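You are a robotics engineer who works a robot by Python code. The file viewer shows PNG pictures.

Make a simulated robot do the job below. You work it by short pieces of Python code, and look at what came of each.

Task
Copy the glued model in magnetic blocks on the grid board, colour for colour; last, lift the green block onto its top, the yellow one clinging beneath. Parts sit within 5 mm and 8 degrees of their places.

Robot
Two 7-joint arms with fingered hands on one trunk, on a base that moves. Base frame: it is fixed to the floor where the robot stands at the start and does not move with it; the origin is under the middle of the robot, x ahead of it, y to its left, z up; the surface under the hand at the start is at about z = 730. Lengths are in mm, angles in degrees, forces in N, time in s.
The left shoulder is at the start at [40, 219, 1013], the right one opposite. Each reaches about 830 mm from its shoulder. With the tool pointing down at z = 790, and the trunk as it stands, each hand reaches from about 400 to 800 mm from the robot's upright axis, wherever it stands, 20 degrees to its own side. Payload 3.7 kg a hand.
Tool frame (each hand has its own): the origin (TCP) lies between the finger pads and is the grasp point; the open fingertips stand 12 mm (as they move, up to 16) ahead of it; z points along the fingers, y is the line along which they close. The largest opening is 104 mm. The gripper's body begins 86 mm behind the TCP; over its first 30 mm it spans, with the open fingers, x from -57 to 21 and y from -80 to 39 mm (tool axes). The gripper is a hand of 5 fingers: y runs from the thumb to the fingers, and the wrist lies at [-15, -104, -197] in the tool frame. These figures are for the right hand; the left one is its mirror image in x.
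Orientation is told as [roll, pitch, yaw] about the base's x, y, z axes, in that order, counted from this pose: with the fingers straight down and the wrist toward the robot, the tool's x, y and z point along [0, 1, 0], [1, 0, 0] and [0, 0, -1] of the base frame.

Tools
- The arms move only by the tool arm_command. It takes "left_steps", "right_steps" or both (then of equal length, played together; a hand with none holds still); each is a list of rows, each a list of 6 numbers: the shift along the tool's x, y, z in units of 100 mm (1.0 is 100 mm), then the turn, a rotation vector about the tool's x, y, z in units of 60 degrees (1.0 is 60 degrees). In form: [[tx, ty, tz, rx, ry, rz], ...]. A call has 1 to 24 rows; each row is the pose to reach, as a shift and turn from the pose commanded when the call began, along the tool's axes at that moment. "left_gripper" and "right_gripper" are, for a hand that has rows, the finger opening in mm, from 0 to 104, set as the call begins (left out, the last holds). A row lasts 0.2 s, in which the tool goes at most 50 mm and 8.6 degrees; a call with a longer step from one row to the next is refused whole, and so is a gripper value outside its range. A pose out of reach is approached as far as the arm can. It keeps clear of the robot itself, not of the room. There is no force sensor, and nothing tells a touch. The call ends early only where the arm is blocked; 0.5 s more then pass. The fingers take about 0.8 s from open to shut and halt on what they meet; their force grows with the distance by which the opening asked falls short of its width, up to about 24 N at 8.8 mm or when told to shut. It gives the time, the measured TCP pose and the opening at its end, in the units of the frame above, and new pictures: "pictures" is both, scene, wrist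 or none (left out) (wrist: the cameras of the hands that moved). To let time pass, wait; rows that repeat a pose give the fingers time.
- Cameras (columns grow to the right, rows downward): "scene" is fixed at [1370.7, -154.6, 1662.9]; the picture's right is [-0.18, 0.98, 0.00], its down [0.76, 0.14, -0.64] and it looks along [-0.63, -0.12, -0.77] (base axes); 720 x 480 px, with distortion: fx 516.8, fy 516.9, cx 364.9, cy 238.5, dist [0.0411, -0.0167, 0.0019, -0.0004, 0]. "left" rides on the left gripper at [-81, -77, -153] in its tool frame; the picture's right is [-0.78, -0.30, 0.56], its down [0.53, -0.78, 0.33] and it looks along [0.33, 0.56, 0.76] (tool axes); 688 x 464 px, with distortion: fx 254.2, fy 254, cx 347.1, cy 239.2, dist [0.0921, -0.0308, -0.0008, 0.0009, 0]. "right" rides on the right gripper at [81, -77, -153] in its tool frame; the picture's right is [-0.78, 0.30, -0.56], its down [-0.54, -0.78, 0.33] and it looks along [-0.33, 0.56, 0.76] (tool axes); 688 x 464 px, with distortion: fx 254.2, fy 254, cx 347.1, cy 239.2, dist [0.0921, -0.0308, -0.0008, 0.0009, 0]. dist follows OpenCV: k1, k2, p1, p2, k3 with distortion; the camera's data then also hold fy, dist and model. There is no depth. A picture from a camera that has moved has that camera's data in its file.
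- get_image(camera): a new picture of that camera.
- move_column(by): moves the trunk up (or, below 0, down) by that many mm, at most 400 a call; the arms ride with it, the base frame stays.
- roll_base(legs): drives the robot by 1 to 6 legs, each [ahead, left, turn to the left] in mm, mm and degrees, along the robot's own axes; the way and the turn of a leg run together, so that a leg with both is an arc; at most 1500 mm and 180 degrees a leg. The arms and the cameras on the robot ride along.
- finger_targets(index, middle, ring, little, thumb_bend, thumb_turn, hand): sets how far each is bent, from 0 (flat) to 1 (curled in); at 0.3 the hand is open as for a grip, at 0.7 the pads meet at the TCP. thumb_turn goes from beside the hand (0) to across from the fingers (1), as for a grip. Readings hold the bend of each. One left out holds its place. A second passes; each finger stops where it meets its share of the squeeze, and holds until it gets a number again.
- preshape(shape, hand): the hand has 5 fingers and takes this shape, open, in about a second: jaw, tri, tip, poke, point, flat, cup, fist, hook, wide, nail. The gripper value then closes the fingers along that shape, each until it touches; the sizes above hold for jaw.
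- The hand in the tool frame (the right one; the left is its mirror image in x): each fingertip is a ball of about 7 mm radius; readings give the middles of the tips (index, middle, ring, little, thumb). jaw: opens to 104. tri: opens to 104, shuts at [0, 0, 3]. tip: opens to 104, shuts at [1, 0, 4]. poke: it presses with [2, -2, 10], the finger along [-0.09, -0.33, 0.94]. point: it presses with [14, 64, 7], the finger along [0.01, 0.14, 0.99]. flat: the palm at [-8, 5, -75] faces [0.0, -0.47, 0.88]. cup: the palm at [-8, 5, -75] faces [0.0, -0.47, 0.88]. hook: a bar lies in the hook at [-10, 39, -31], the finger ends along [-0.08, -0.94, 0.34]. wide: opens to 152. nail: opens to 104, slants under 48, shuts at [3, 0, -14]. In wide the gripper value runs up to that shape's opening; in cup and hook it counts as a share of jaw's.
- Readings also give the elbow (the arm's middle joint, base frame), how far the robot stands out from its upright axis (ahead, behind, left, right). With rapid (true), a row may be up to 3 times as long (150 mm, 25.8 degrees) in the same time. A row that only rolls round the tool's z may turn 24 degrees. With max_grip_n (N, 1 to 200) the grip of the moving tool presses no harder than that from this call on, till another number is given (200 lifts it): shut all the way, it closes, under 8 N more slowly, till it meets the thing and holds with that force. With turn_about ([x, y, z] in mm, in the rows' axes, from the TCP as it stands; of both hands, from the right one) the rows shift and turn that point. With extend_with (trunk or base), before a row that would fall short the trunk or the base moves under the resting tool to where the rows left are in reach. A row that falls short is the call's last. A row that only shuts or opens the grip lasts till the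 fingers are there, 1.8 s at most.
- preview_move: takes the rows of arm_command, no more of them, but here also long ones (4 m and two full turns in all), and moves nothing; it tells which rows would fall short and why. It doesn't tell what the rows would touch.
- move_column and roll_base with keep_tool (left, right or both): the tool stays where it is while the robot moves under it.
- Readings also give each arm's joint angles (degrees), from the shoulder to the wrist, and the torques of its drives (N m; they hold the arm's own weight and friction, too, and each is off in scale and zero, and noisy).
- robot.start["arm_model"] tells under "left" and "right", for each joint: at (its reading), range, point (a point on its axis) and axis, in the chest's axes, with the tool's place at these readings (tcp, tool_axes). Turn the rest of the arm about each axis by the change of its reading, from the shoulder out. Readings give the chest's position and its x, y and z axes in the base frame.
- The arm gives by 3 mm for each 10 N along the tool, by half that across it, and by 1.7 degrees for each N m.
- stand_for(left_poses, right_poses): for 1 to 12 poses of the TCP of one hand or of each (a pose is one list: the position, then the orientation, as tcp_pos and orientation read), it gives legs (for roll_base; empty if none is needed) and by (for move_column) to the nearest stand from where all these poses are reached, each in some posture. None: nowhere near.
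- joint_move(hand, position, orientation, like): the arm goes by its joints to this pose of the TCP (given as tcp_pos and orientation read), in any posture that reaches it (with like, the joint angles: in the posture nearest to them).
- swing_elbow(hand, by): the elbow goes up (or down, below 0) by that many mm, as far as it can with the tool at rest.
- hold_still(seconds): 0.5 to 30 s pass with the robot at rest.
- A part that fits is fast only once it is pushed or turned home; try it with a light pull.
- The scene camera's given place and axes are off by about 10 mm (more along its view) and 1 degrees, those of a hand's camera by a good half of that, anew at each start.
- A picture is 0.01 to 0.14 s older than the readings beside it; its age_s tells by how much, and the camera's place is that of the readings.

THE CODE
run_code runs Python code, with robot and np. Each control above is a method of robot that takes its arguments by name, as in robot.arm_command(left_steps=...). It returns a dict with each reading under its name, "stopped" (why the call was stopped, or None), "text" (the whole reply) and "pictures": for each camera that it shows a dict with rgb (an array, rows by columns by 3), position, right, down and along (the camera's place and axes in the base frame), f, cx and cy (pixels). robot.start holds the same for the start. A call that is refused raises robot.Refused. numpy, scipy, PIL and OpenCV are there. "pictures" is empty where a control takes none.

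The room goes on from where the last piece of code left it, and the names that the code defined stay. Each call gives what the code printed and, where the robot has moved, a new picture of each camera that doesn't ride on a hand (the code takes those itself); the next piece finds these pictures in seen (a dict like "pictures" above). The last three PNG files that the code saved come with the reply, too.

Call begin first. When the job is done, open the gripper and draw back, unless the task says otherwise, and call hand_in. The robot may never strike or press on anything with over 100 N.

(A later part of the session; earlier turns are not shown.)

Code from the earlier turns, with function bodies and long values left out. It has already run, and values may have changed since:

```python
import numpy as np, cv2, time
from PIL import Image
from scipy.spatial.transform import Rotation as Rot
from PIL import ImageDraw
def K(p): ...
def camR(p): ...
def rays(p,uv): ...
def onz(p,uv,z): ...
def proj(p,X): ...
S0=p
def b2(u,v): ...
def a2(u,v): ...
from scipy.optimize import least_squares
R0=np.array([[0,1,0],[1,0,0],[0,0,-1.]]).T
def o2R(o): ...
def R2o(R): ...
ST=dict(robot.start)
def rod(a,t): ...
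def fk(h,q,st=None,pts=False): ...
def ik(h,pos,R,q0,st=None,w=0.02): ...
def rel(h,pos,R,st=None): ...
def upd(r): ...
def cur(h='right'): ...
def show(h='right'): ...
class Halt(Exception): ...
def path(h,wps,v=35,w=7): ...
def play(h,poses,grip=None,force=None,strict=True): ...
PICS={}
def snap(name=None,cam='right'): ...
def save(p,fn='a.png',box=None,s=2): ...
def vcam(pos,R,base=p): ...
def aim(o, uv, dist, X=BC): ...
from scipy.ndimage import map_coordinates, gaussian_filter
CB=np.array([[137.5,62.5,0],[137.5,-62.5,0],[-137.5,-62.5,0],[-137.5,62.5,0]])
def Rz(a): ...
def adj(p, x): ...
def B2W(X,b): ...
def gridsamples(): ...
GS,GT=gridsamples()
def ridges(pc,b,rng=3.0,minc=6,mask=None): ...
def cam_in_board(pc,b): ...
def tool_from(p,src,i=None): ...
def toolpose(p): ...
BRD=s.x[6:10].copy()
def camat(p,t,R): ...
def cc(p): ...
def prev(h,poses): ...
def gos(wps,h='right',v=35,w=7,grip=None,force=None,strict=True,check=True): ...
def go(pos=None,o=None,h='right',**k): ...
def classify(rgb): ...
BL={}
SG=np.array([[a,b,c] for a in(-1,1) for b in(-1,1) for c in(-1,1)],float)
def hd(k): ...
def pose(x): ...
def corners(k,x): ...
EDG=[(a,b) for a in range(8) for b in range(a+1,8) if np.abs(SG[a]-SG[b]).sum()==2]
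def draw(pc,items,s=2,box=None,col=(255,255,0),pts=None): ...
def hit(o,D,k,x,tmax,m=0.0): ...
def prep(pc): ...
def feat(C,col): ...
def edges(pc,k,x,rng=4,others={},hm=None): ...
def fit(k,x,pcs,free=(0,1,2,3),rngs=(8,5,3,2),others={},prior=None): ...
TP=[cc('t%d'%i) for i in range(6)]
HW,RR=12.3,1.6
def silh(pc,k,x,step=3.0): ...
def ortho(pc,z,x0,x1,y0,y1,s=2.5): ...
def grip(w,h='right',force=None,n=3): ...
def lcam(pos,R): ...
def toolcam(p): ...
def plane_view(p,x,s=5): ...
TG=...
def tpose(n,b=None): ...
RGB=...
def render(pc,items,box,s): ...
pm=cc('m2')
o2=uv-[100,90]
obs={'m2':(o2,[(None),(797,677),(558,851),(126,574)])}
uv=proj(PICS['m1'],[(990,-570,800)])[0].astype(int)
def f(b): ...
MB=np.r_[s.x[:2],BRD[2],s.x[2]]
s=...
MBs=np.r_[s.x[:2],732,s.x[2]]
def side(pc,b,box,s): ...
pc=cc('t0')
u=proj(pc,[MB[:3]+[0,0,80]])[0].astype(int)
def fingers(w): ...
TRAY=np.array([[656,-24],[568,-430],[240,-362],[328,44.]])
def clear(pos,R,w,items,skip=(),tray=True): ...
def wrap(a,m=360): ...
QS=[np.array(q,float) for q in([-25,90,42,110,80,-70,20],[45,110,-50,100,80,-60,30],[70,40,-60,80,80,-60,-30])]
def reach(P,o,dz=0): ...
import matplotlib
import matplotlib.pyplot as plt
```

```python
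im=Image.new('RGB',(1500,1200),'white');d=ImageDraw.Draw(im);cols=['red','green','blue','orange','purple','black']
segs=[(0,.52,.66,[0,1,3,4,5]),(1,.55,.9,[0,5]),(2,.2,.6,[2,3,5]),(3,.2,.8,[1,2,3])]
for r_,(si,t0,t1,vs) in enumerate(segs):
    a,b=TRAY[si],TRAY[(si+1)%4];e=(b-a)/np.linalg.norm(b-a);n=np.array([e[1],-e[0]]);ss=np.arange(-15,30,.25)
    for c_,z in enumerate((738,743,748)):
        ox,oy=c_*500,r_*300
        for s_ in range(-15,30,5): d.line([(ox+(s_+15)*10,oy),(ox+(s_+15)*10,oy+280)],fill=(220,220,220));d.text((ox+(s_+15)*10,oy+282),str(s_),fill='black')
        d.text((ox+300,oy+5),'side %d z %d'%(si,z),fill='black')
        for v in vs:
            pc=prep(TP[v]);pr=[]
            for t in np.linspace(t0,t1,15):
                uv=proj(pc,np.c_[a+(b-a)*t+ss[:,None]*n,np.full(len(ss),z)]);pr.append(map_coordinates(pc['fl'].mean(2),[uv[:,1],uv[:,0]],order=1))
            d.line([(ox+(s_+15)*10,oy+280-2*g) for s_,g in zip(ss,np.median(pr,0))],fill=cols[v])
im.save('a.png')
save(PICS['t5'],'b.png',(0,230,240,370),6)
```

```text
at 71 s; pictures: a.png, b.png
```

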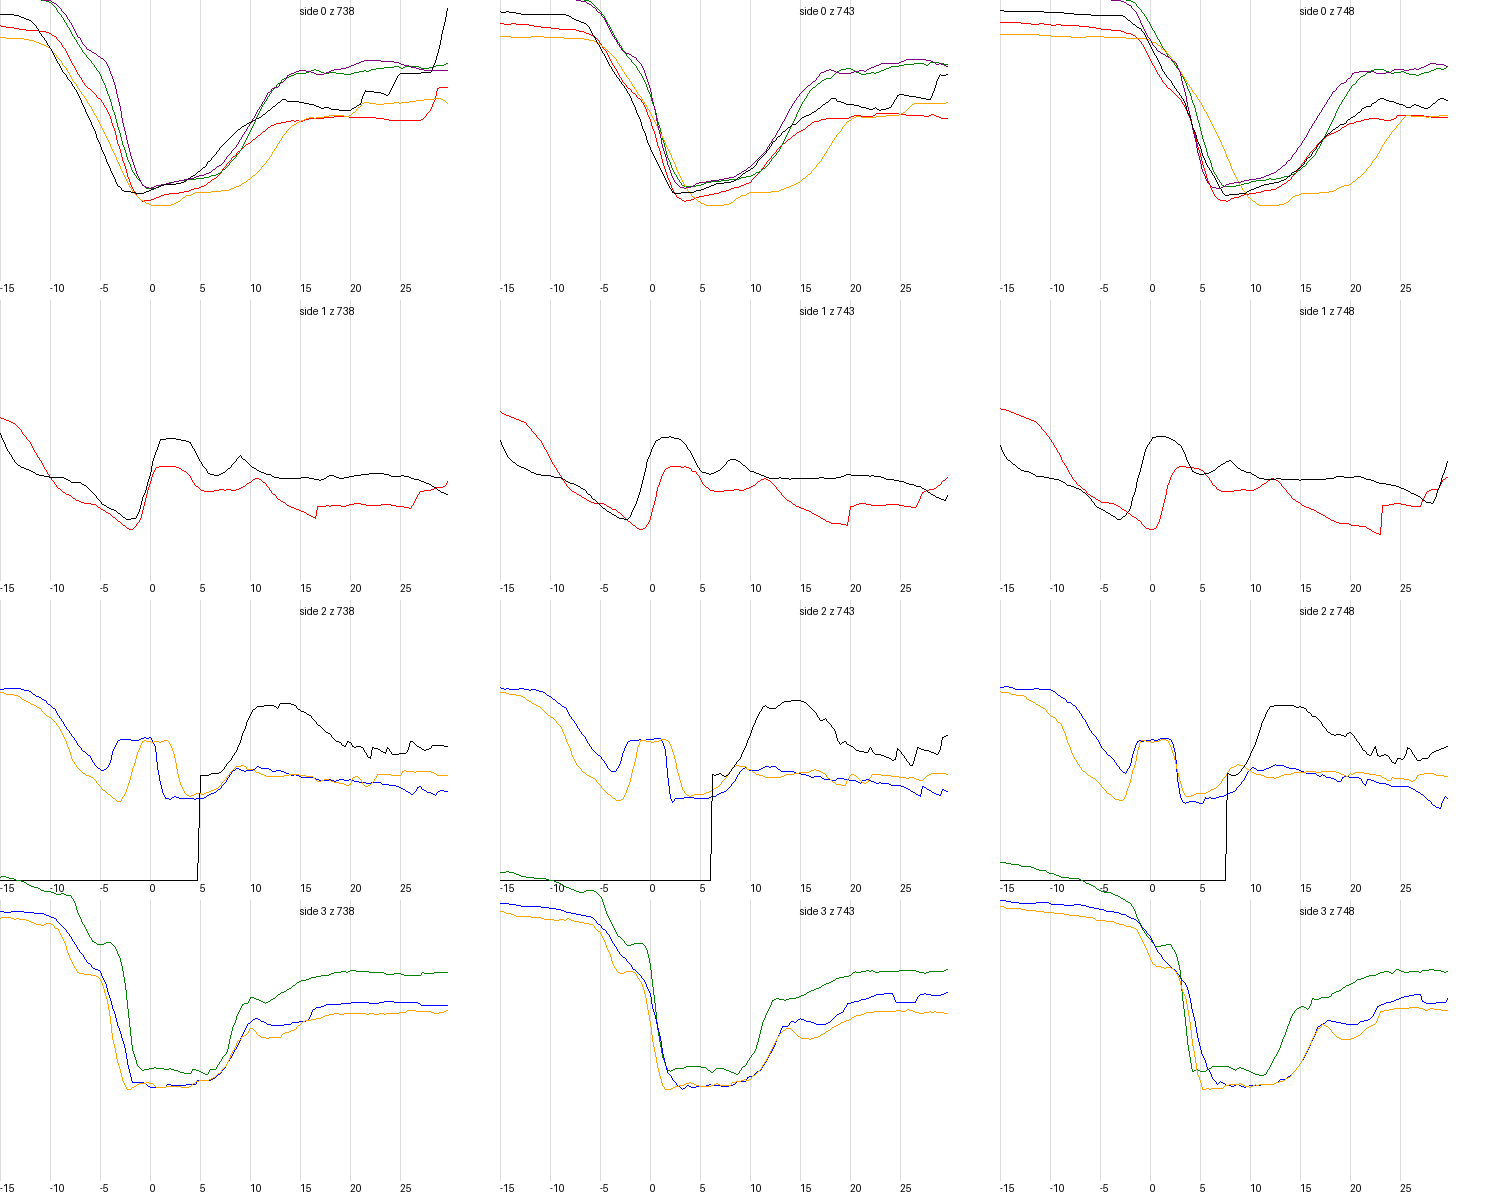

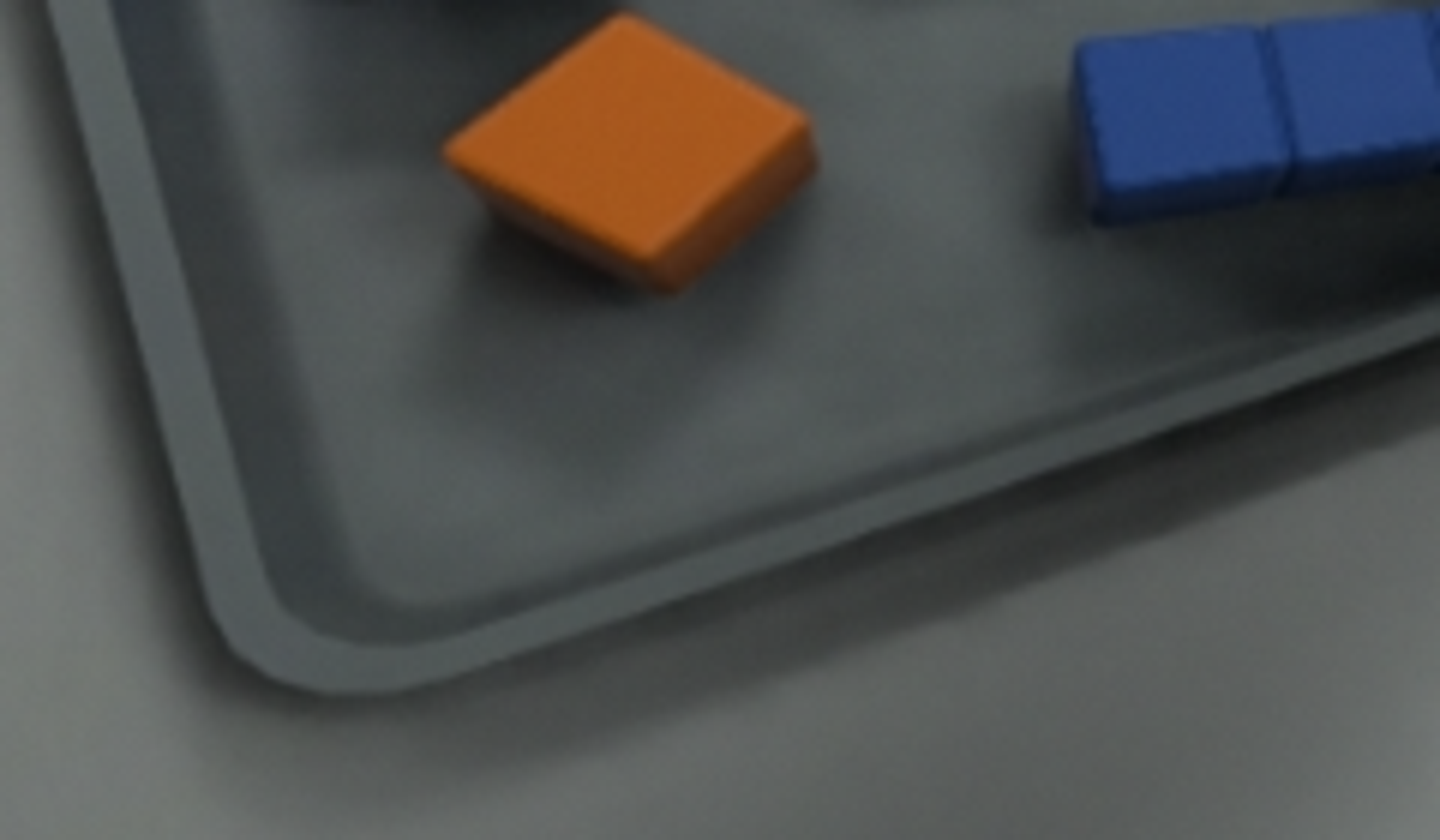

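```python
def clear(pos,R,w,items,skip=(),tray=True):
    F=fingers(w);W=F[:,:3]@R.T+pos;best=(99,None)
    for k,x in items.items():
        if k in skip: continue
        t,Rb=pose(x);d=(np.linalg.norm(np.clip(np.abs((W-t)@Rb)-(hd(k)+.2),0,None),axis=1)-F[:,3]).min()
        if d<best[0]: best=(round(float(d),1),k)
    if tray:
        for a,b,c0 in zip(TRAY,np.roll(TRAY,-1,0),(-1,2,0,-1)):
            e=(b-a)/np.linalg.norm(b-a);n=np.array([e[1],-e[0]]);s=(W[:,:2]-a)@n
            d=(np.hypot(np.clip(np.abs(s-c0)-3,0,None),np.clip(W[:,2]-744,0,None))-F[:,3]).min()
            if d<best[0]: best=(round(float(d),1),'rim')
    return best
def handmask(p):
    w=p['st']['right_gripper_width'];m=np.zeros((464,688),np.uint8);pc=toolcam(p);F=fingers(w)
    uv=proj(pc,F[:,:3]);dd=(F[:,:3]-pc['position'])@np.array(pc['along'])
    for q,r,z in zip(uv,F[:,3],dd): cv2.circle(m,(int(round(q[0])),int(round(q[1]))),int(np.ceil((r+.5)*254/z+1)),1,-1)
    dy=max(0,(w-25)*.5)
    cv2.fillPoly(m,[np.array([(364,315+dy),(372,279),(398,254),(412,243),(404,220),(407,190),(430,169),(452,169),(560,226),(688,272),(688,464),(540,464),(476,372),(450,316+dy),(395,347+dy)],np.int32)],1)
    return m
def look(name=None,wait=True):
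    if wait: upd(robot.hold_still(seconds=0.5))
    p=snap(name);pc=cc(p);pc['hm']=handmask(p);return prep(pc)
def moveto_vis(pc,pos,R,via=None,**k):
    # move by the difference between a wanted tool pose and the tool pose of picture pc
    t,Rt=pc['tool'];p0,Ra=cur();dR=R@Rt.T
    wps=[] if via is None else [(p0+np.array(via)-t,dR@Ra)]
    return gos(wps+[(p0+pos-t,dR@Ra)],**k)
def viewbox(pc,X,hw=90,hh=75):
    u=proj(pc,[X])[0];x0=int(np.clip(u[0]-hw,0,688-2*hw));y0=int(np.clip(u[1]-hh,0,464-2*hh));return (x0,y0,x0+2*hw,y0+2*hh)
def obs_pts(): return np.vstack([e[1] for e in fit.last[0]])
GZ=8.5
k='b3c';yaw=wrap(BL[k][3]-90)
go(BL[k][:3]+[0,0,GZ+100],(0,0,yaw),grip=36)
go(BL[k][:3]+[0,0,GZ+38],(0,0,yaw));show()
pc=look('h');x,n,e=fit(k,BL[k],[pc],free=(0,1,3),others=BL,rngs=(4,3,2));print(BL[k],x,n,e)
draw(pc,{k:x},5,viewbox(pc,x[:3],110,90),pts=obs_pts()).save('a.png')
```

```text
right t=74.1 [431.1, -287.9, 793.8] [-0.2, 0.1, -31.7] w 35.4 q [-51.5, 125.9, 37.6, 129.6, 56.2, -71.2, 111.8] el [201.7, -474.0, 1130.1] chest [1.0, -0.3, 1019.6]
[ 432.87 -287.13  745.5    58.59] [ 432.39 -287.51  745.5    58.84] 56 0.3331524918881553
at 75 s; pictures: scene, a.png
```

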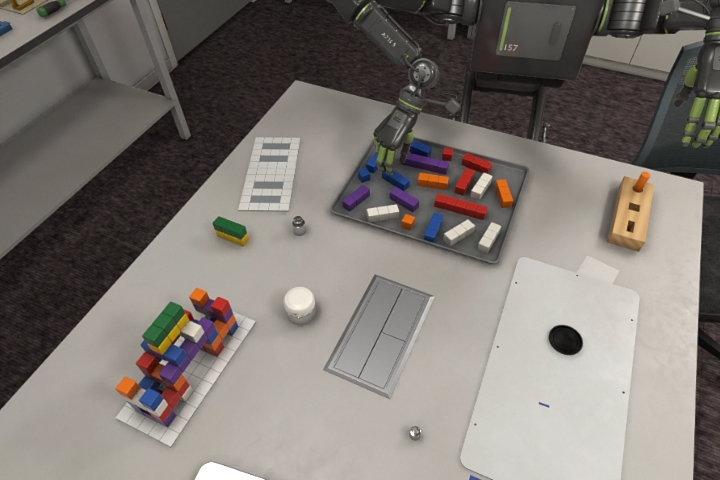

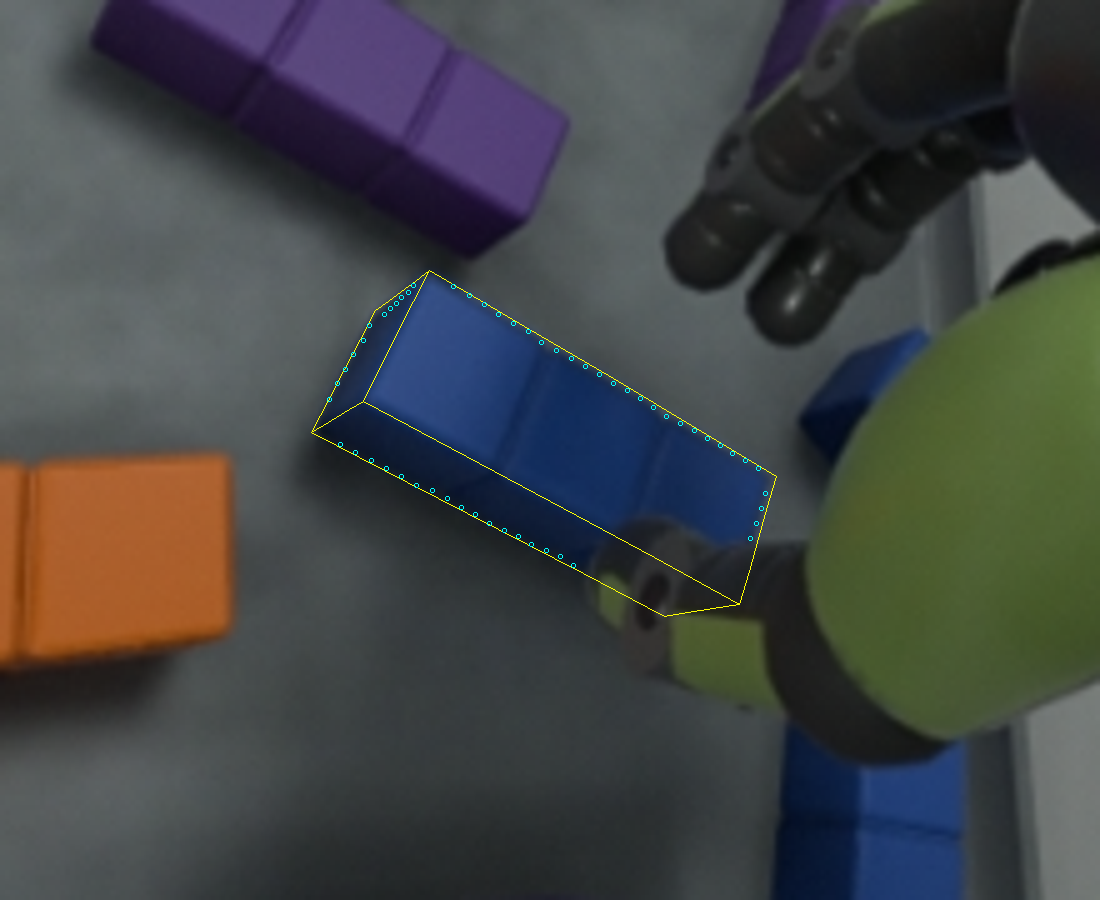

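```python
BL[k]=x;R=o2R([0,0,wrap(x[3]-90)]);P=x[:3]+[0,0,GZ]
moveto_vis(pc,P,R,via=P+[0,0,25],v=12);show()
pc=look();x,n,e=fit(k,BL[k],[pc],free=(0,1,3),others=BL,rngs=(4,3,2));t,Rt=pc['tool'];print(x,n,e,Rt.T@(x[:3]-t))
i1=draw(pc,{k:x},5,(260,200,420,350),pts=obs_pts())
grip(0,force=10,n=5);show();print(ST['right_fingertips'],ST['right_bend'])
pc=look();x,n,e=fit(k,BL[k],[pc],free=(0,1,3),others=BL,rngs=(4,3,2));t,Rt=pc['tool'];print(x,n,e,Rt.T@(x[:3]-t))
i2=draw(pc,{k:x},5,(260,200,420,350),pts=obs_pts())
Image.fromarray(np.hstack([i1,i2])).save('a.png')
```

```text
right t=76.0 [432.9, -285.8, 752.5] [0.4, 0.0, -31.2] w 35.4 q [-57.0, 128.9, 33.6, 128.2, 48.5, -67.0, 118.9] el [222.5, -457.4, 1119.0] chest [1.3, 0.5, 1021.1]
[ 433.36 -286.47  745.5    58.33] 33 0.20125048378388166 [-0.27 -0.14  6.86]
right t=78.3 [432.9, -285.9, 752.3] [0.4, 0.0, -31.2] w 21.3 q [-57.0, 128.8, 33.6, 128.2, 48.5, -67.0, 118.9] el [222.5, -457.4, 1119.0] chest [1.2, 0.4, 1021.1]
[[9.0, 17.5, 3.8], [-8.3, 17.3, 4.5], [-24.5, -6.7, -63.1], [-36.0, -6.7, -69.4], [0.4, -17.7, 3.1]] [0.62, 0.62, 1.0, 1.0, 0.62, 1.0]
[ 432.52 -285.89  745.5    58.07] 29 0.19537245615385238 [-0.21 -1.14  6.81]
at 79 s; pictures: scene, a.png
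```

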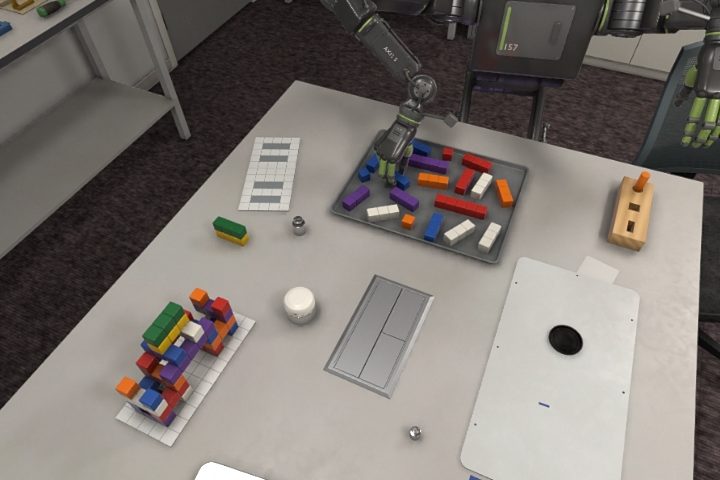

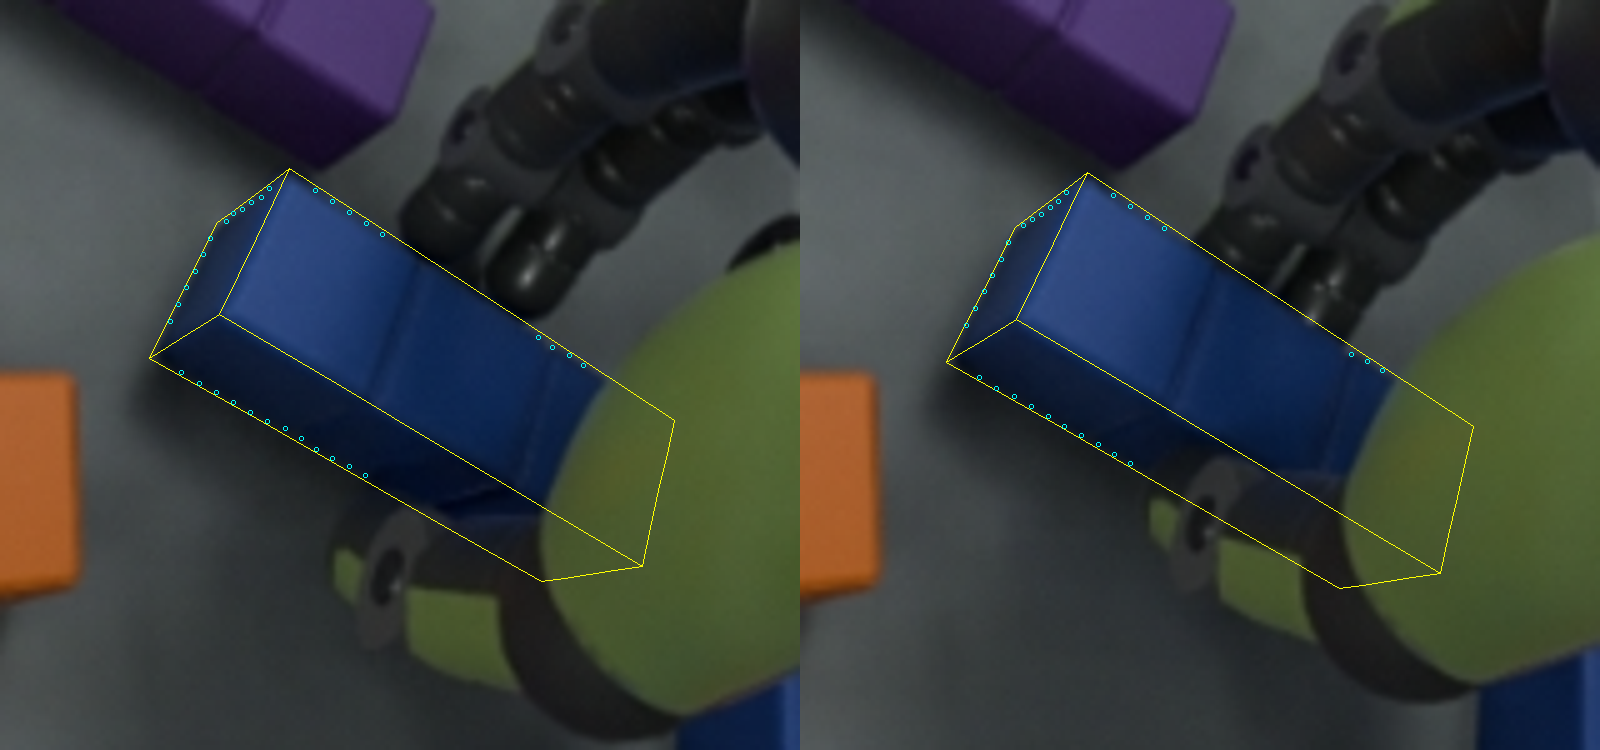

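```python
def handcam(pc):
    d=camat(pc,np.zeros(3),R0);return d
def toH(pc,x):
    t,Rt=pc['tool'];M=R0@Rt.T;c,Rb=pose(x);e=Rot.from_matrix(M@Rb).as_euler('xyz',degrees=True);return np.r_[M@(c-t),e[2],e[0],e[1]]
def fromH(t,Rt,xh):
    M=Rt@R0.T;c,Rb=pose(xh);e=Rot.from_matrix(M@Rb).as_euler('xyz',degrees=True);return np.r_[M@c+t,e[2],e[0],e[1]]
XH=toH(pc,x);print(XH)
p0,_=cur();go(p0+[0,0,20],v=8);go(p0+[0,0,90],v=25)
pc=look();hc=handcam(pc)
for free,pr in(((0,1,3),None),((0,1,2,3),None),((0,1,2,3,4,5),None)):
    print(fit(k,XH,[hc],free=free,rngs=(4,3,2),prior=pr))
n=0;T=tpose(n);go(T[:3]+[0,0,90],(0,0,BRD[3]));go(T[:3]+[0,0,7+15],v=20);show()
pc=look('h');hc=handcam(pc)
for free,pr in(((0,1,3),None),((0,1,2,3),None),((0,1,2,3,4,5),None)):
    print(fit(k,XH,[hc],free=free,rngs=(4,3,2),prior=pr))
draw(hc,{k:XH},2,None,pts=obs_pts()).save('a.png')
```

```text
[-1.14 -0.21 -6.81 89.3  -0.07  0.38]
(array([-1.03, -0.22, -6.81, 89.2 , -0.07,  0.38]), 29, np.float64(0.332736540410371))
(array([-0.21, -0.58, -8.33, 89.43, -0.07,  0.38]), 28, np.float64(0.2517062664924639))
(array([-0.78, -0.38, -7.31, 90.19, -1.9 , -1.09]), 29, np.float64(0.24785577601144523))
right t=86.1 [358.5, -629.5, 771.1] [-0.1, -0.1, 9.8] w 20.6 q [-17.5, 64.1, 42.6, 79.3, 82.8, -76.3, -37.8] el [17.6, -508.6, 899.8] chest [-0.6, -1.3, 1022.1]
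(array([-1.31, -2.36, -6.81, 87.5 , -0.07,  0.38]), 21, np.float64(1.185257736184057))
(array([-1.15, -2.44, -7.13, 87.51, -0.07,  0.38]), 21, np.float64(1.1830116243165887))
(array([-1.44,  1.59, -6.38, 88.67,  0.31, -2.12]), 18, np.float64(0.20208968108267086))
at 87 s; pictures: scene, a.png
```

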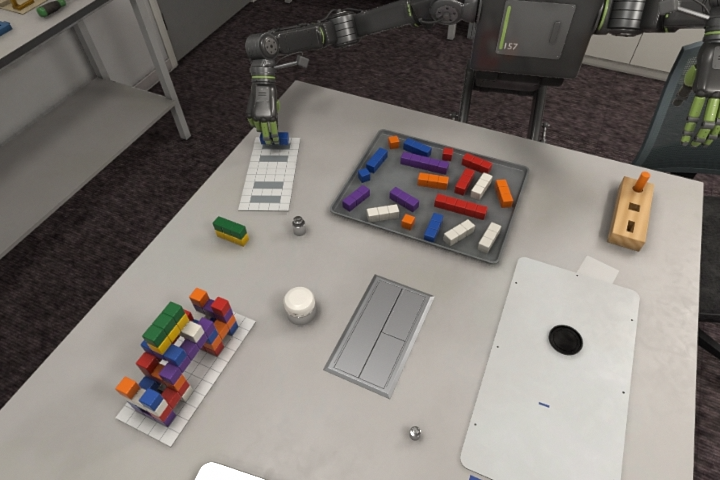

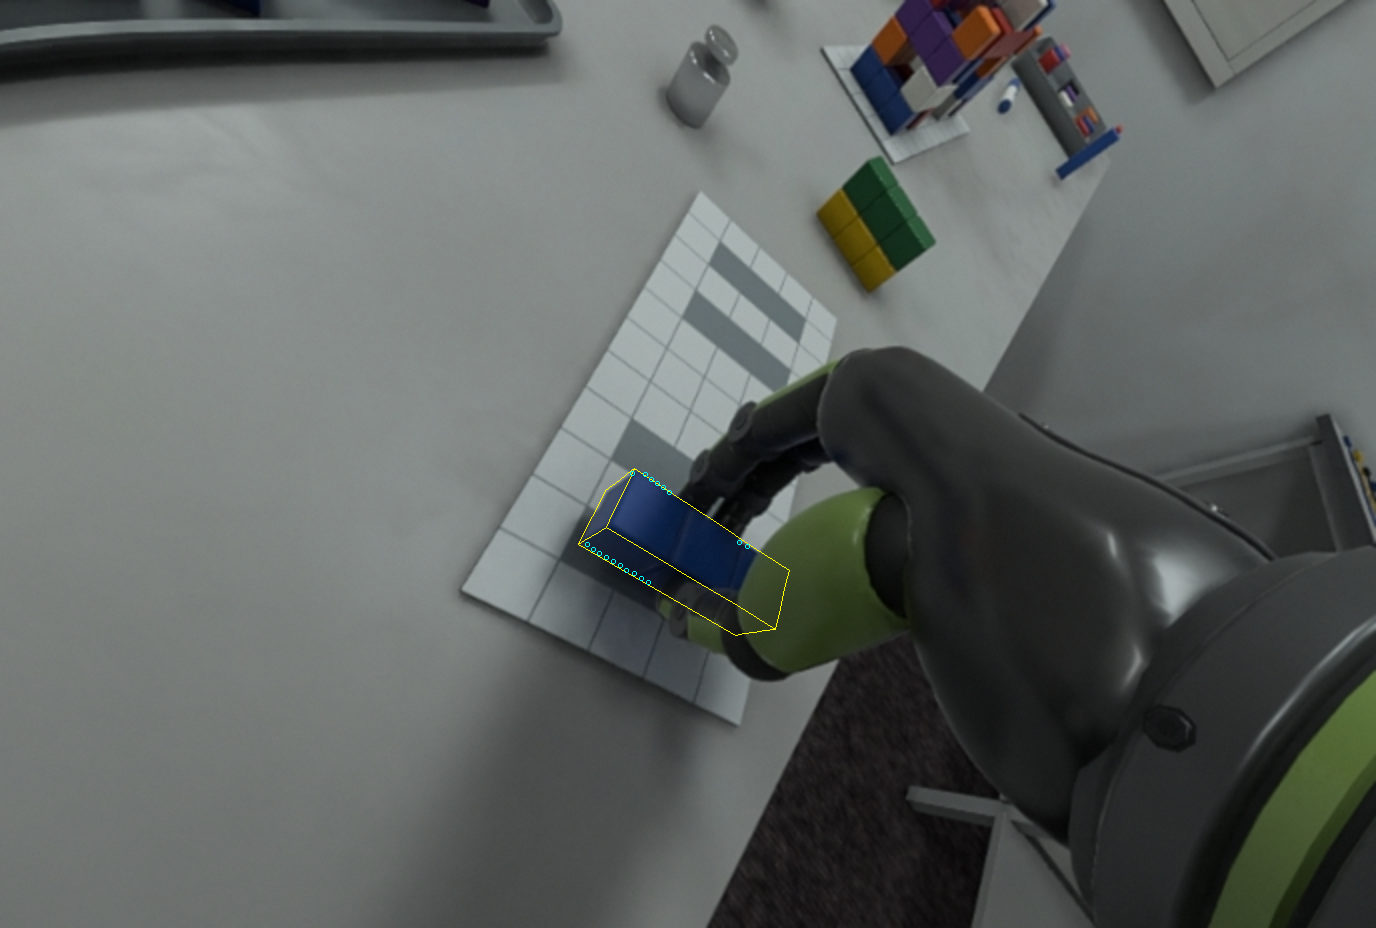

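```python
def alledges(pc,k,x,step=2.5):
    t,R=pose(x);cl=R.T@(pc['position']-t);h=hd(k)-RR;S=[];Tn=[];TY=[]
    cd=lambda P:(cl-P)/np.linalg.norm(cl-P)
    for a,b in EDG:
        ax=[i for i in range(3) if SG[a][i]==SG[b][i]];A=SG[a]*h;B=SG[b]*h;v=cd((A+B)/2)
        fc=[v[i]*SG[a][i] for i in ax]
        if max(fc)<=0: continue
        L=np.linalg.norm(B-A);e=(B-A)/L
        if min(fc)<=0:
            if max(fc)<0.12 : continue
            n=np.cross(e,A-cl);n/=np.linalg.norm(n)
            if n@((A+B)/2)<0:n=-n
            ty=0
        else:
            if min(fc)<0.15: continue
            n=(SG[a]+SG[b])/2/np.sqrt(2);ty=1
        for s_ in np.arange(2.0,L-1.9,step): S.append(A+e*s_+n*RR);Tn.append(e);TY.append(ty)
    m=int(k[1])
    for g in range(1,m):
        gx=(g-m/2)*25
        for ax in(1,2):
            for sg in(-1,1):
                P=np.array([gx,0,0.]);P[ax]=sg*(HW-.7)
                if cd(P)[ax]*sg<.3: continue
                e=np.zeros(3);e[3-ax]=1
                for s_ in np.arange(-8,8.1,4): S.append(P+e*s_);Tn.append(e);TY.append(2)
    return np.array(S),np.array(Tn),np.array(TY)
def edges2(pc,k,x,rng=2,others={}):
    prep(pc)
    if 'sq' not in pc: pc['sq']=np.sqrt(gaussian_filter(pc['fl'],(.5,.5,0))+8)
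    E=(np.zeros((0,3)),np.zeros((0,2)),np.zeros((0,2)),np.zeros(0))
    S,Tn,TY=alledges(pc,k,x)
    if len(S)==0: return E
    t,R=pose(x);W=S@R.T+t;D=W-pc['position'];dist=np.linalg.norm(D,axis=1);D=D/dist[:,None]
    ok=(D@np.array(pc['along']))>0.45
    for k2,x2 in others.items():
        if k2!=k: ok&=~hit(pc['position'],D,k2,x2,dist-3,1.0)
    uv=proj(pc,W);tt=proj(pc,W+Tn@R.T)-uv;tt/=np.linalg.norm(tt,axis=1)[:,None];n=np.c_[-tt[:,1],tt[:,0]]
    H,Wd=pc['cls'].shape;ok&=(uv[:,0]>7)&(uv[:,0]<Wd-8)&(uv[:,1]>7)&(uv[:,1]<H-8)
    if pc.get('hm') is not None:
        ui=np.clip(np.nan_to_num(uv).round().astype(int),0,[Wd-1,H-1]);ok&=pc['hm'][ui[:,1],ui[:,0]]==0
    ss=np.arange(-rng-2,rng+2.01,.25);o=[]
    for i in np.where(ok)[0]:
        P=uv[i]+ss[:,None,None]*n[i]+np.array([-1,0,1])[None,:,None]*tt[i]
        C=np.stack([map_coordinates(pc['sq'][...,ch],[P[...,1],P[...,0]],order=1,mode='nearest').mean(1) for ch in range(3)],-1)
        if TY[i]==2:
            L=C.mean(1);g=np.minimum(L[:-16],L[16:])-L[8:-8];thr=.12
        else:
            dC=C[11:len(C)-5]-C[5:len(C)-11];dm=dC.mean(1,keepdims=True);g=np.sqrt(dm[:,0]**2+4*((dC-dm)**2).mean(1));thr=.3
        s2=ss[8:-8];gw=g*np.exp(-s2**2/(2*(1.2*rng)**2));m=np.argmax(gw)
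        while 0<m<len(g)-1 and max(g[m-1],g[m+1])>g[m]: m+=1 if g[m+1]>g[m-1] else -1
        if m==0 or m==len(g)-1 or g[m]<thr: continue
        lo=max(0,m-3);hi=min(len(g),m+4);w=np.clip(g[lo:hi]-.7*g[m],0,None);d=(s2[lo:hi]*w).sum()/w.sum()
        o.append((S[i],uv[i]+d*n[i],n[i],[1,.6,.8][TY[i]]))
    return tuple(np.array(a) for a in zip(*o)) if o else E
def fit2(k,x,pcs,free=(0,1,2,3),rngs=(2.5,2,1.5),others={},prior=None):
    x=np.array(x,float);free=list(free);x00=x.copy()
    for rng in rngs:
        Es=[edges2(pc,k,x,rng,others) for pc in pcs];n=sum(len(e[0]) for e in Es)
        if n<8: return x,n,9.
        def f(y):
            z=x.copy();z[free]=y;t,R=pose(z)
            r=[((proj(pc,e[0]@R.T+t)-e[1])*e[2]).sum(1)*e[3] for pc,e in zip(pcs,Es) if len(e[0])]
            r.append((y-x00[free])*(0.01 if prior is None else np.array(prior)))
            return np.concatenate(r)
        s=least_squares(f,x[free],loss='soft_l1',f_scale=.35);x[free]=s.x
    fit.last=(Es,s)
    return x,n,round(float(np.sqrt(np.mean(s.fun[:n]**2))),2)
def locate(pc,items={},verbose=True):
    t0,Rt0=pc['tool'];x=np.zeros(6);W=B2W(GS,BRD);D=W-pc['position'];dist=np.linalg.norm(D,axis=1);D/=dist[:,None]
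    ok=(D@np.array(pc['along']))>.5
    for k2,x2 in items.items(): ok&=~hit(pc['position'],D,k2,x2,dist+5,3.5)
    ui=np.clip(proj(pc,W).round().astype(int),0,[687,463]);ok&=cv2.dilate(pc['hm'],np.ones((7,7),np.uint8))[ui[:,1],ui[:,0]]==0
    mk=lambda x:camat(pc,t0+x[:3],Rot.from_rotvec(np.radians(x[3:])).as_matrix()@Rt0)
    for rng in(3,2):
        idx,obs,n=ridges(mk(x),BRD,rng=rng,minc=5,mask=ok)
        if len(idx)<10: print('locate: few',len(idx));return pc
        s=least_squares(lambda x:np.r_[((proj(mk(x),W[idx])-obs)*n).sum(1),x*[.3,.3,.3,1.2,1.2,1.2]],x,loss='soft_l1',f_scale=.3);x=s.x
    if verbose: print('locate',len(idx),x,'%.2f'%np.std(s.fun[:len(idx)]))
    return mk(x)
for free in((0,1,3),(0,1,2,3),(0,1,2,3,4,5)): print(fit2(k,XH,[hc],free=free))
draw(hc,{k:XH},6,(270,215,410,335),pts=obs_pts()).save('a.png')
pl_=locate(pc,{k:fromH(*pc['tool'],XH)});print(fromH(*pl_['tool'],XH),T)
```

```text
(array([-1.3 , -0.22, -6.81, 87.4 , -0.07,  0.38]), 66, 0.39)
(array([-1.57, -0.07, -6.23, 87.43, -0.07,  0.38]), 65, 0.36)
(array([-1.45, -0.1 , -6.3 , 87.12,  1.76,  1.58]), 68, 0.32)
locate 102 [ 0.55  0.1  -0.16 -0.08 -0.02 -0.05] 0.05
[ 358.22 -630.32  763.29   99.04   -0.18    0.51] [ 356.78 -630.58  746.6    99.62]
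at 87 s; pictures: a.png
```

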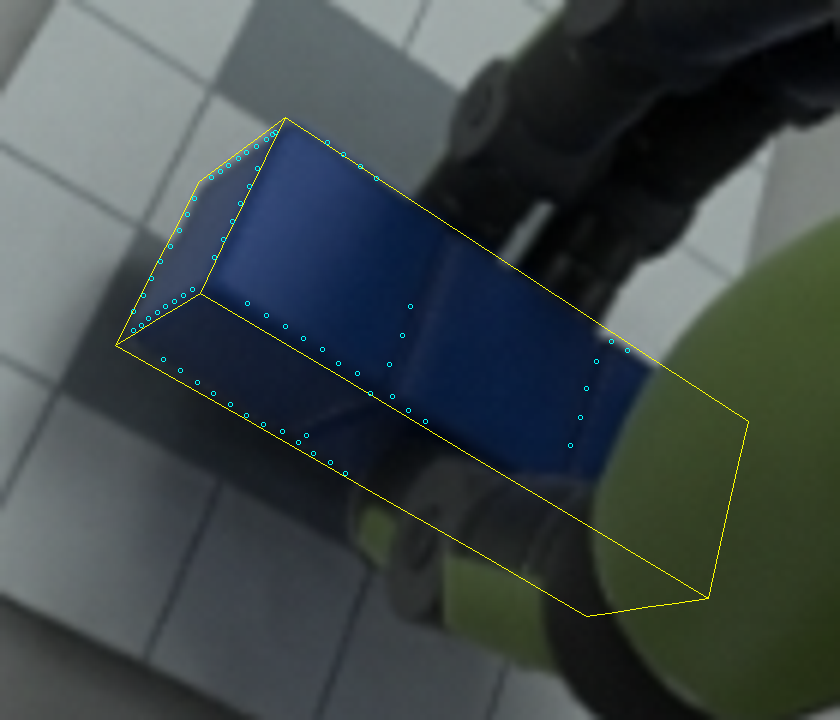

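```python
print(ST['right_fingertips'])
def measure(k,XH,placed={},name=None):
    pc=look(name);hc=handcam(pc)
    xh,n,e=fit2(k,XH,[hc],free=(0,1,2,3,4,5),prior=[.1,.1,1.0,.05,.6,.6]);pts=obs_pts()
    it=dict(placed);it[k]=fromH(*pc['tool'],xh);pl=locate(pc,it);xw=fromH(*pl['tool'],xh)
    print(' inhand',xh,n,e,'w',ST['right_gripper_width']);measure.im=draw(hc,{k:xh},5,(250,190,420,350),pts=pts)
    return pl,xh,xw
def err(xw,T):
    d=Rz(BRD[3]).T@(xw[:3]-T[:3]);return np.r_[d,wrap(xw[3]-T[3],180)]
def toolfor(pl,xw,T,dz,sym=180):
    t,Rt=pl['tool'];dR=Rz(wrap(T[3]-xw[3],sym));Rn=dR@Rt
    e=R2o(Rn);Rn2=o2R([0,0,e[2]]);dR=Rn2@Rt.T
    return T[:3]+[0,0,dz]-dR@(xw[:3]-t),Rn2
pl_,xh,xw=measure(k,XH);print(err(xw,T))
P,R=toolfor(pl_,xw,T,4);moveto_vis(pl_,P,R,v=5)
pl_,xh,xw=measure(k,xh);print(err(xw,T));show();measure.im.save('a.png')
```

```text
[[9.0, 17.5, 3.8], [-8.6, 16.2, 4.0], [-25.2, -4.0, -66.6], [-36.7, -5.4, -70.6], [0.4, -17.7, 3.1]]
locate 102 [ 0.55  0.03 -0.18 -0.08 -0.02 -0.05] 0.05
 inhand [-1.24 -0.21 -6.67 87.22  1.56  1.35] 68 0.32 w 20.6
[ 1.36  0.06 16.8  -2.67]
locate 94 [ 1.24  0.62  0.05  0.03 -0.01 -0.04] 0.05
 inhand [-4.11  1.42 -3.28 87.59  5.68  0.18] 70 0.47 w 20.6
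[-3.78  1.92  7.94  0.49]
right t=88.5 [354.6, -630.4, 757.9] [0.0, 0.0, 12.6] w 20.6 q [-17.9, 64.3, 41.1, 77.3, 85.2, -75.6, -42.1] el [16.8, -510.4, 897.8] chest [-0.6, -1.4, 1021.7]
at 89 s; pictures: scene, a.png
```

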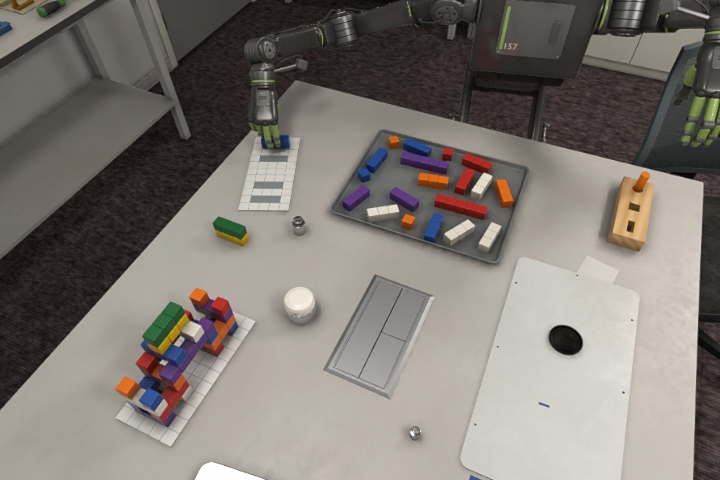

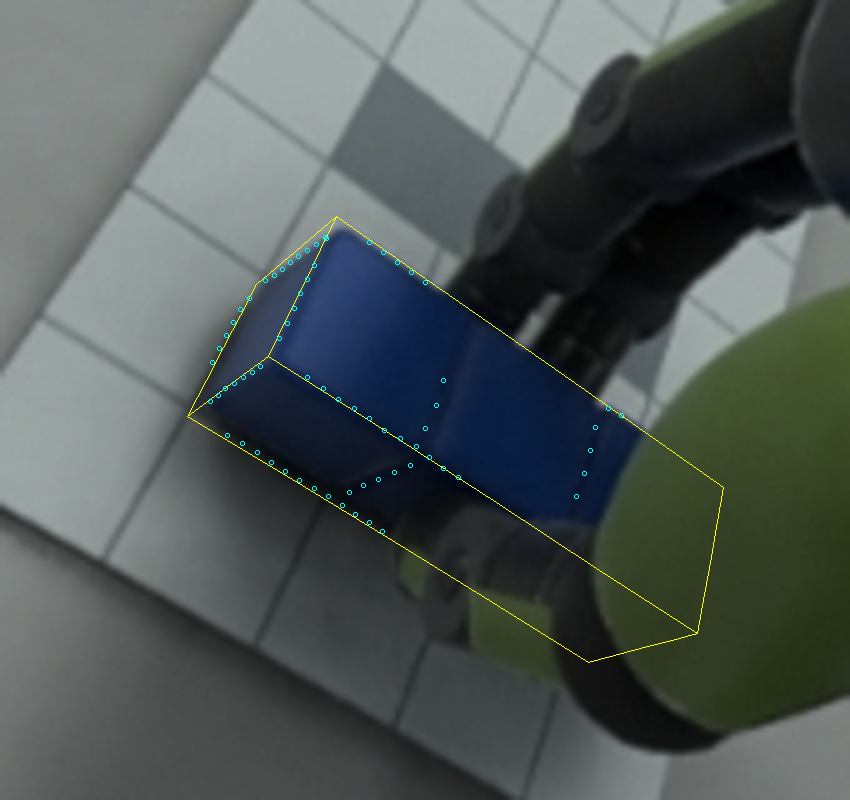

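```python
def measure(k,XH,placed={},name=None,verbose=True):
    pc=look(name);hc=handcam(pc)
    xh,n,e=fit2(k,XH,[hc],free=(0,1,3));pts=obs_pts()
    it=dict(placed);it[k]=fromH(*pc['tool'],xh);pl=locate(pc,it,verbose);xw=fromH(*pl['tool'],xh)
    if verbose: print(' inhand',xh,n,e,'w',ST['right_gripper_width'])
    measure.im=draw(hc,{k:xh},5,(250,190,420,350),pts=pts)
    return pl,xh,xw
XH[3]=87.5
pl_,xh,xw=measure(k,XH);print(err(xw,T),pl_['tool'][0])
for it in range(4):
    P,R=toolfor(pl_,xw,T,4);print('cmd',P-pl_['tool'][0]);t0=pl_['tool'][0];moveto_vis(pl_,P,R,v=5)
    pl_,xh,xw=measure(k,xh,verbose=False);print('got',pl_['tool'][0]-t0,'err',err(xw,T))
```

```text
locate 95 [ 1.19  0.6   0.12  0.04 -0.04  0.01] 0.05
 inhand [-1.28 -0.1  -6.81 87.7  -0.07  0.38] 56 0.45 w 20.6
[-0.93  0.58  4.41  0.59] [ 357.   -629.8   757.82]
cmd [ 1.01 -0.43 -0.41]
got [ 1.14  0.22 -0.61] err [0.26 0.74 3.8  3.2 ]
cmd [-0.12 -0.83  0.2 ]
got [-0.1  -1.62  0.74] err [-0.26 -1.05  4.54 -0.72]
cmd [ 0.07  1.06 -0.54]
got [-0.11  1.29 -0.53] err [-0.23  1.48  4.02 -0.06]
cmd [ 0.47 -1.38 -0.01]
got [ 0.29 -1.74  0.39] err [-0.21 -1.16  4.39 -0.86]
at 93 s; pictures: scene
```

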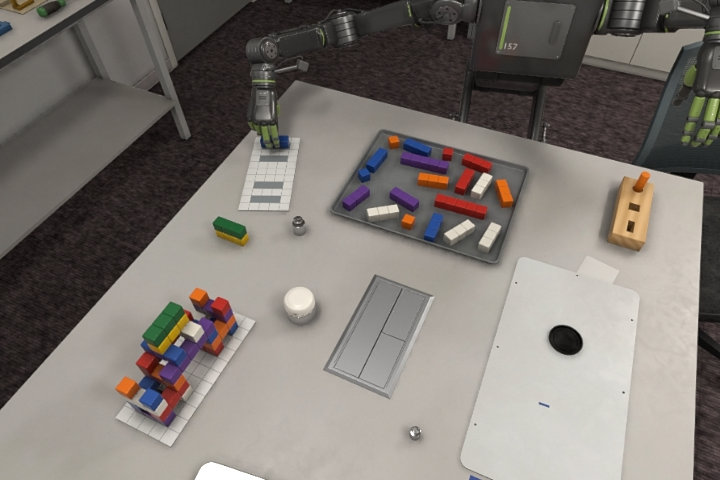

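```python
ims=[]
for it in range(4):
    pl_,xh,xw=measure(k,XH,verbose=False);print(xh,err(xw,T),ST['right_fingertips'][:2],ST['right_fingertips'][4]);ims.append(np.clip(np.array(measure.im)*1.6,0,255).astype(np.uint8)[150:700,100:800])
Image.fromarray(np.vstack([np.hstack(ims[:2]),np.hstack(ims[2:])])).save('a.png')
```

```text
[-1.47  0.13 -6.81 89.33 -0.07  0.38] [-0.21 -1.15  4.43 -0.78] [[9.0, 17.5, 3.8], [-8.6, 16.2, 4.0]] [1.7, -18.1, 2.5]
[-1.62  0.18 -6.81 87.07 -0.07  0.38] [-0.38 -1.11  4.36 -3.04] [[8.4, 17.1, 4.2], [-8.6, 16.2, 4.0]] [1.7, -18.1, 2.5]
[-1.5   0.15 -6.81 87.09 -0.07  0.38] [-0.27 -1.11  4.36 -3.02] [[8.4, 17.1, 4.2], [-8.6, 16.2, 4.0]] [1.7, -18.1, 2.5]
[-1.51  0.15 -6.81 87.27 -0.07  0.38] [-0.29 -1.12  4.38 -2.84] [[8.4, 17.1, 4.2], [-8.6, 16.2, 4.0]] [1.7, -18.1, 2.5]
at 95 s; pictures: scene, a.png
```

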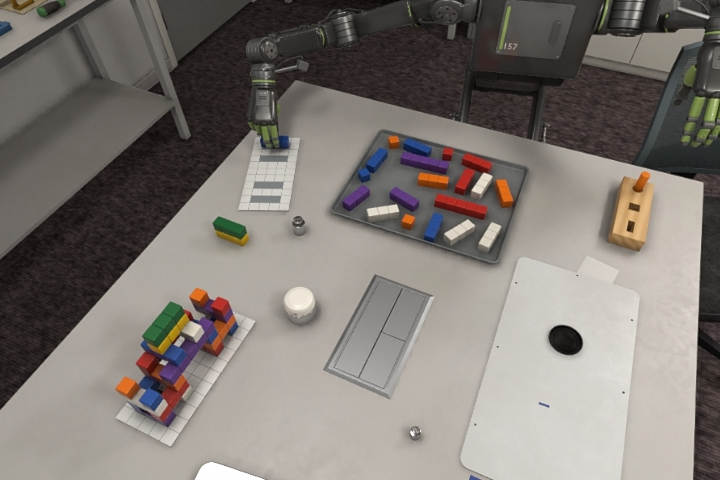

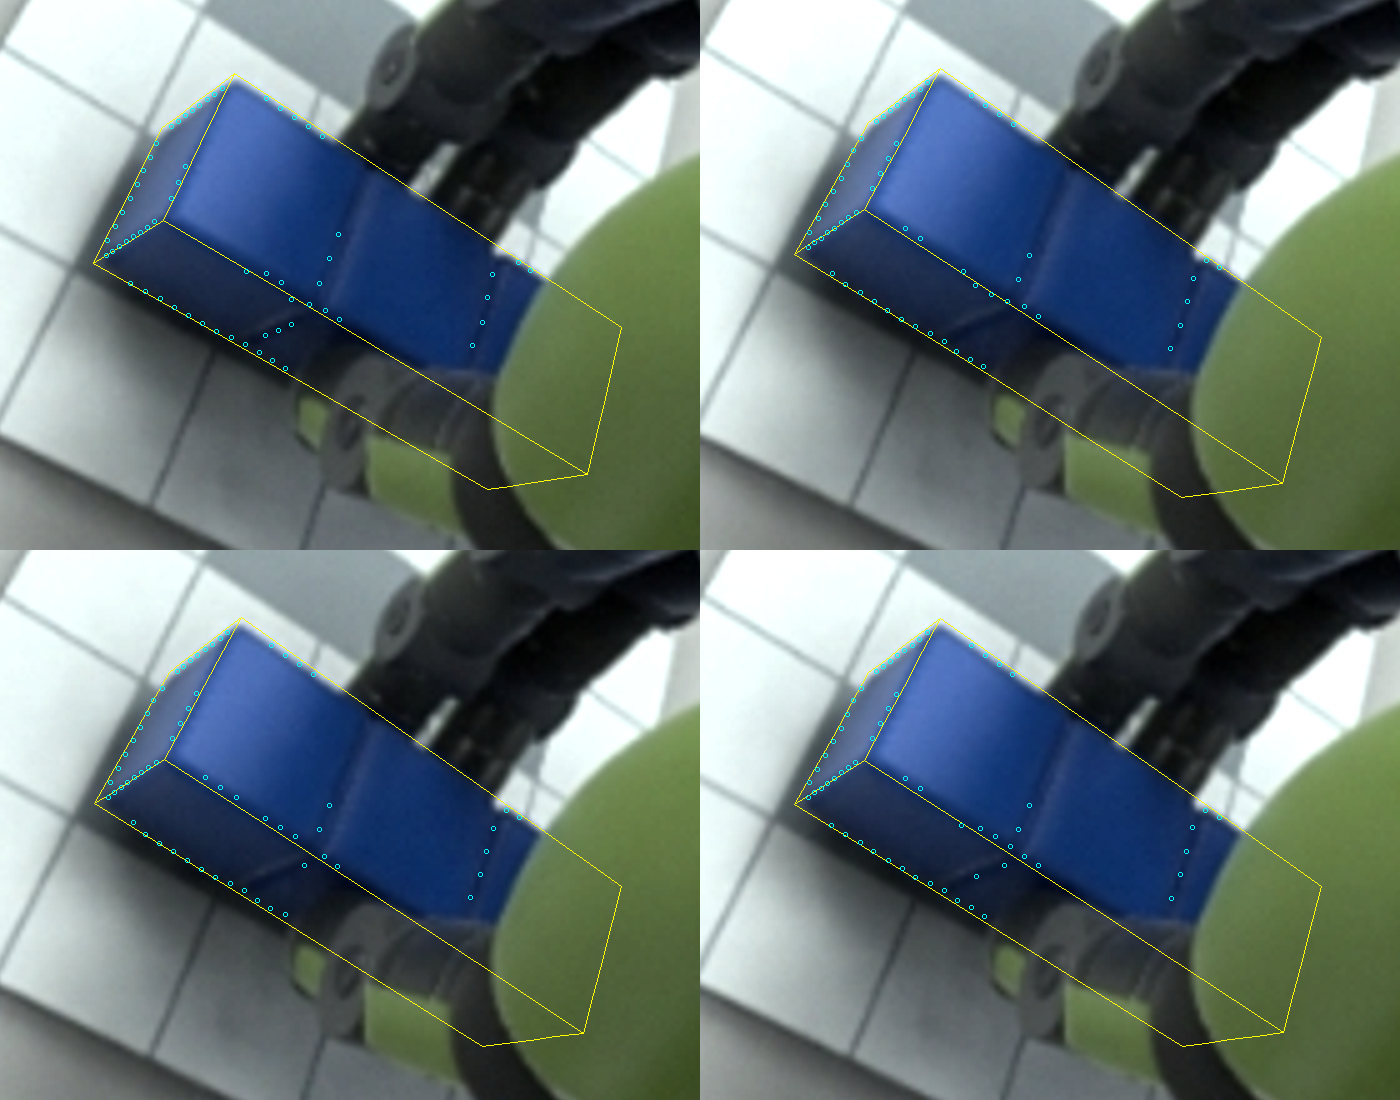

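```python
grip(18,force=200,n=3)
for it in range(6):
    pl_,xh,xw=measure(k,XH,verbose=False);print(xh,err(xw,T),ST['right_gripper_width'],ST['right_fingertips'][:2],ST['right_fingertips'][4])
    if it>=2: p0,_=cur();go(p0+[0,0,(-1)**it*-0.0+(6 if it%2==0 else -6)],v=4)
measure.im.save('a.png')
```

```text
[-1.35 -0.21 -6.81 88.83 -0.07  0.38] [-0.12 -1.48  4.4  -1.29] 21.6 [[8.6, 17.3, 4.0], [-8.6, 16.2, 4.0]] [0.4, -17.8, 2.0]
[-1.43 -0.25 -6.81 89.32 -0.07  0.38] [-0.21 -1.51  4.42 -0.8 ] 21.6 [[8.6, 17.3, 4.0], [-8.6, 16.2, 4.0]] [0.5, -17.3, 3.4]
[-1.44 -0.24 -6.81 89.18 -0.07  0.38] [-0.23 -1.52  4.4  -0.93] 21.6 [[8.6, 17.3, 4.0], [-8.6, 16.2, 4.0]] [0.5, -17.3, 3.4]
[-1.66 -0.24 -6.81 89.01 -0.07  0.38] [-0.41 -1.38  9.51 -1.09] 21.6 [[8.6, 17.3, 4.0], [-8.6, 16.2, 4.0]] [0.5, -17.3, 3.4]
[-1.64  0.11 -6.81 87.39 -0.07  0.38] [-0.32 -1.73  3.16 -2.71] 19.1 [[7.6, 17.2, 4.0], [-8.6, 16.2, 4.0]] [1.2, -19.4, 3.1]
[-1.7   0.05 -6.81 87.34 -0.07  0.38] [ 0.63 -1.63  8.85 -2.75] 19.7 [[9.2, 17.5, 4.2], [-8.6, 16.2, 4.0]] [1.2, -18.8, 3.3]
at 103 s; pictures: scene, a.png
```

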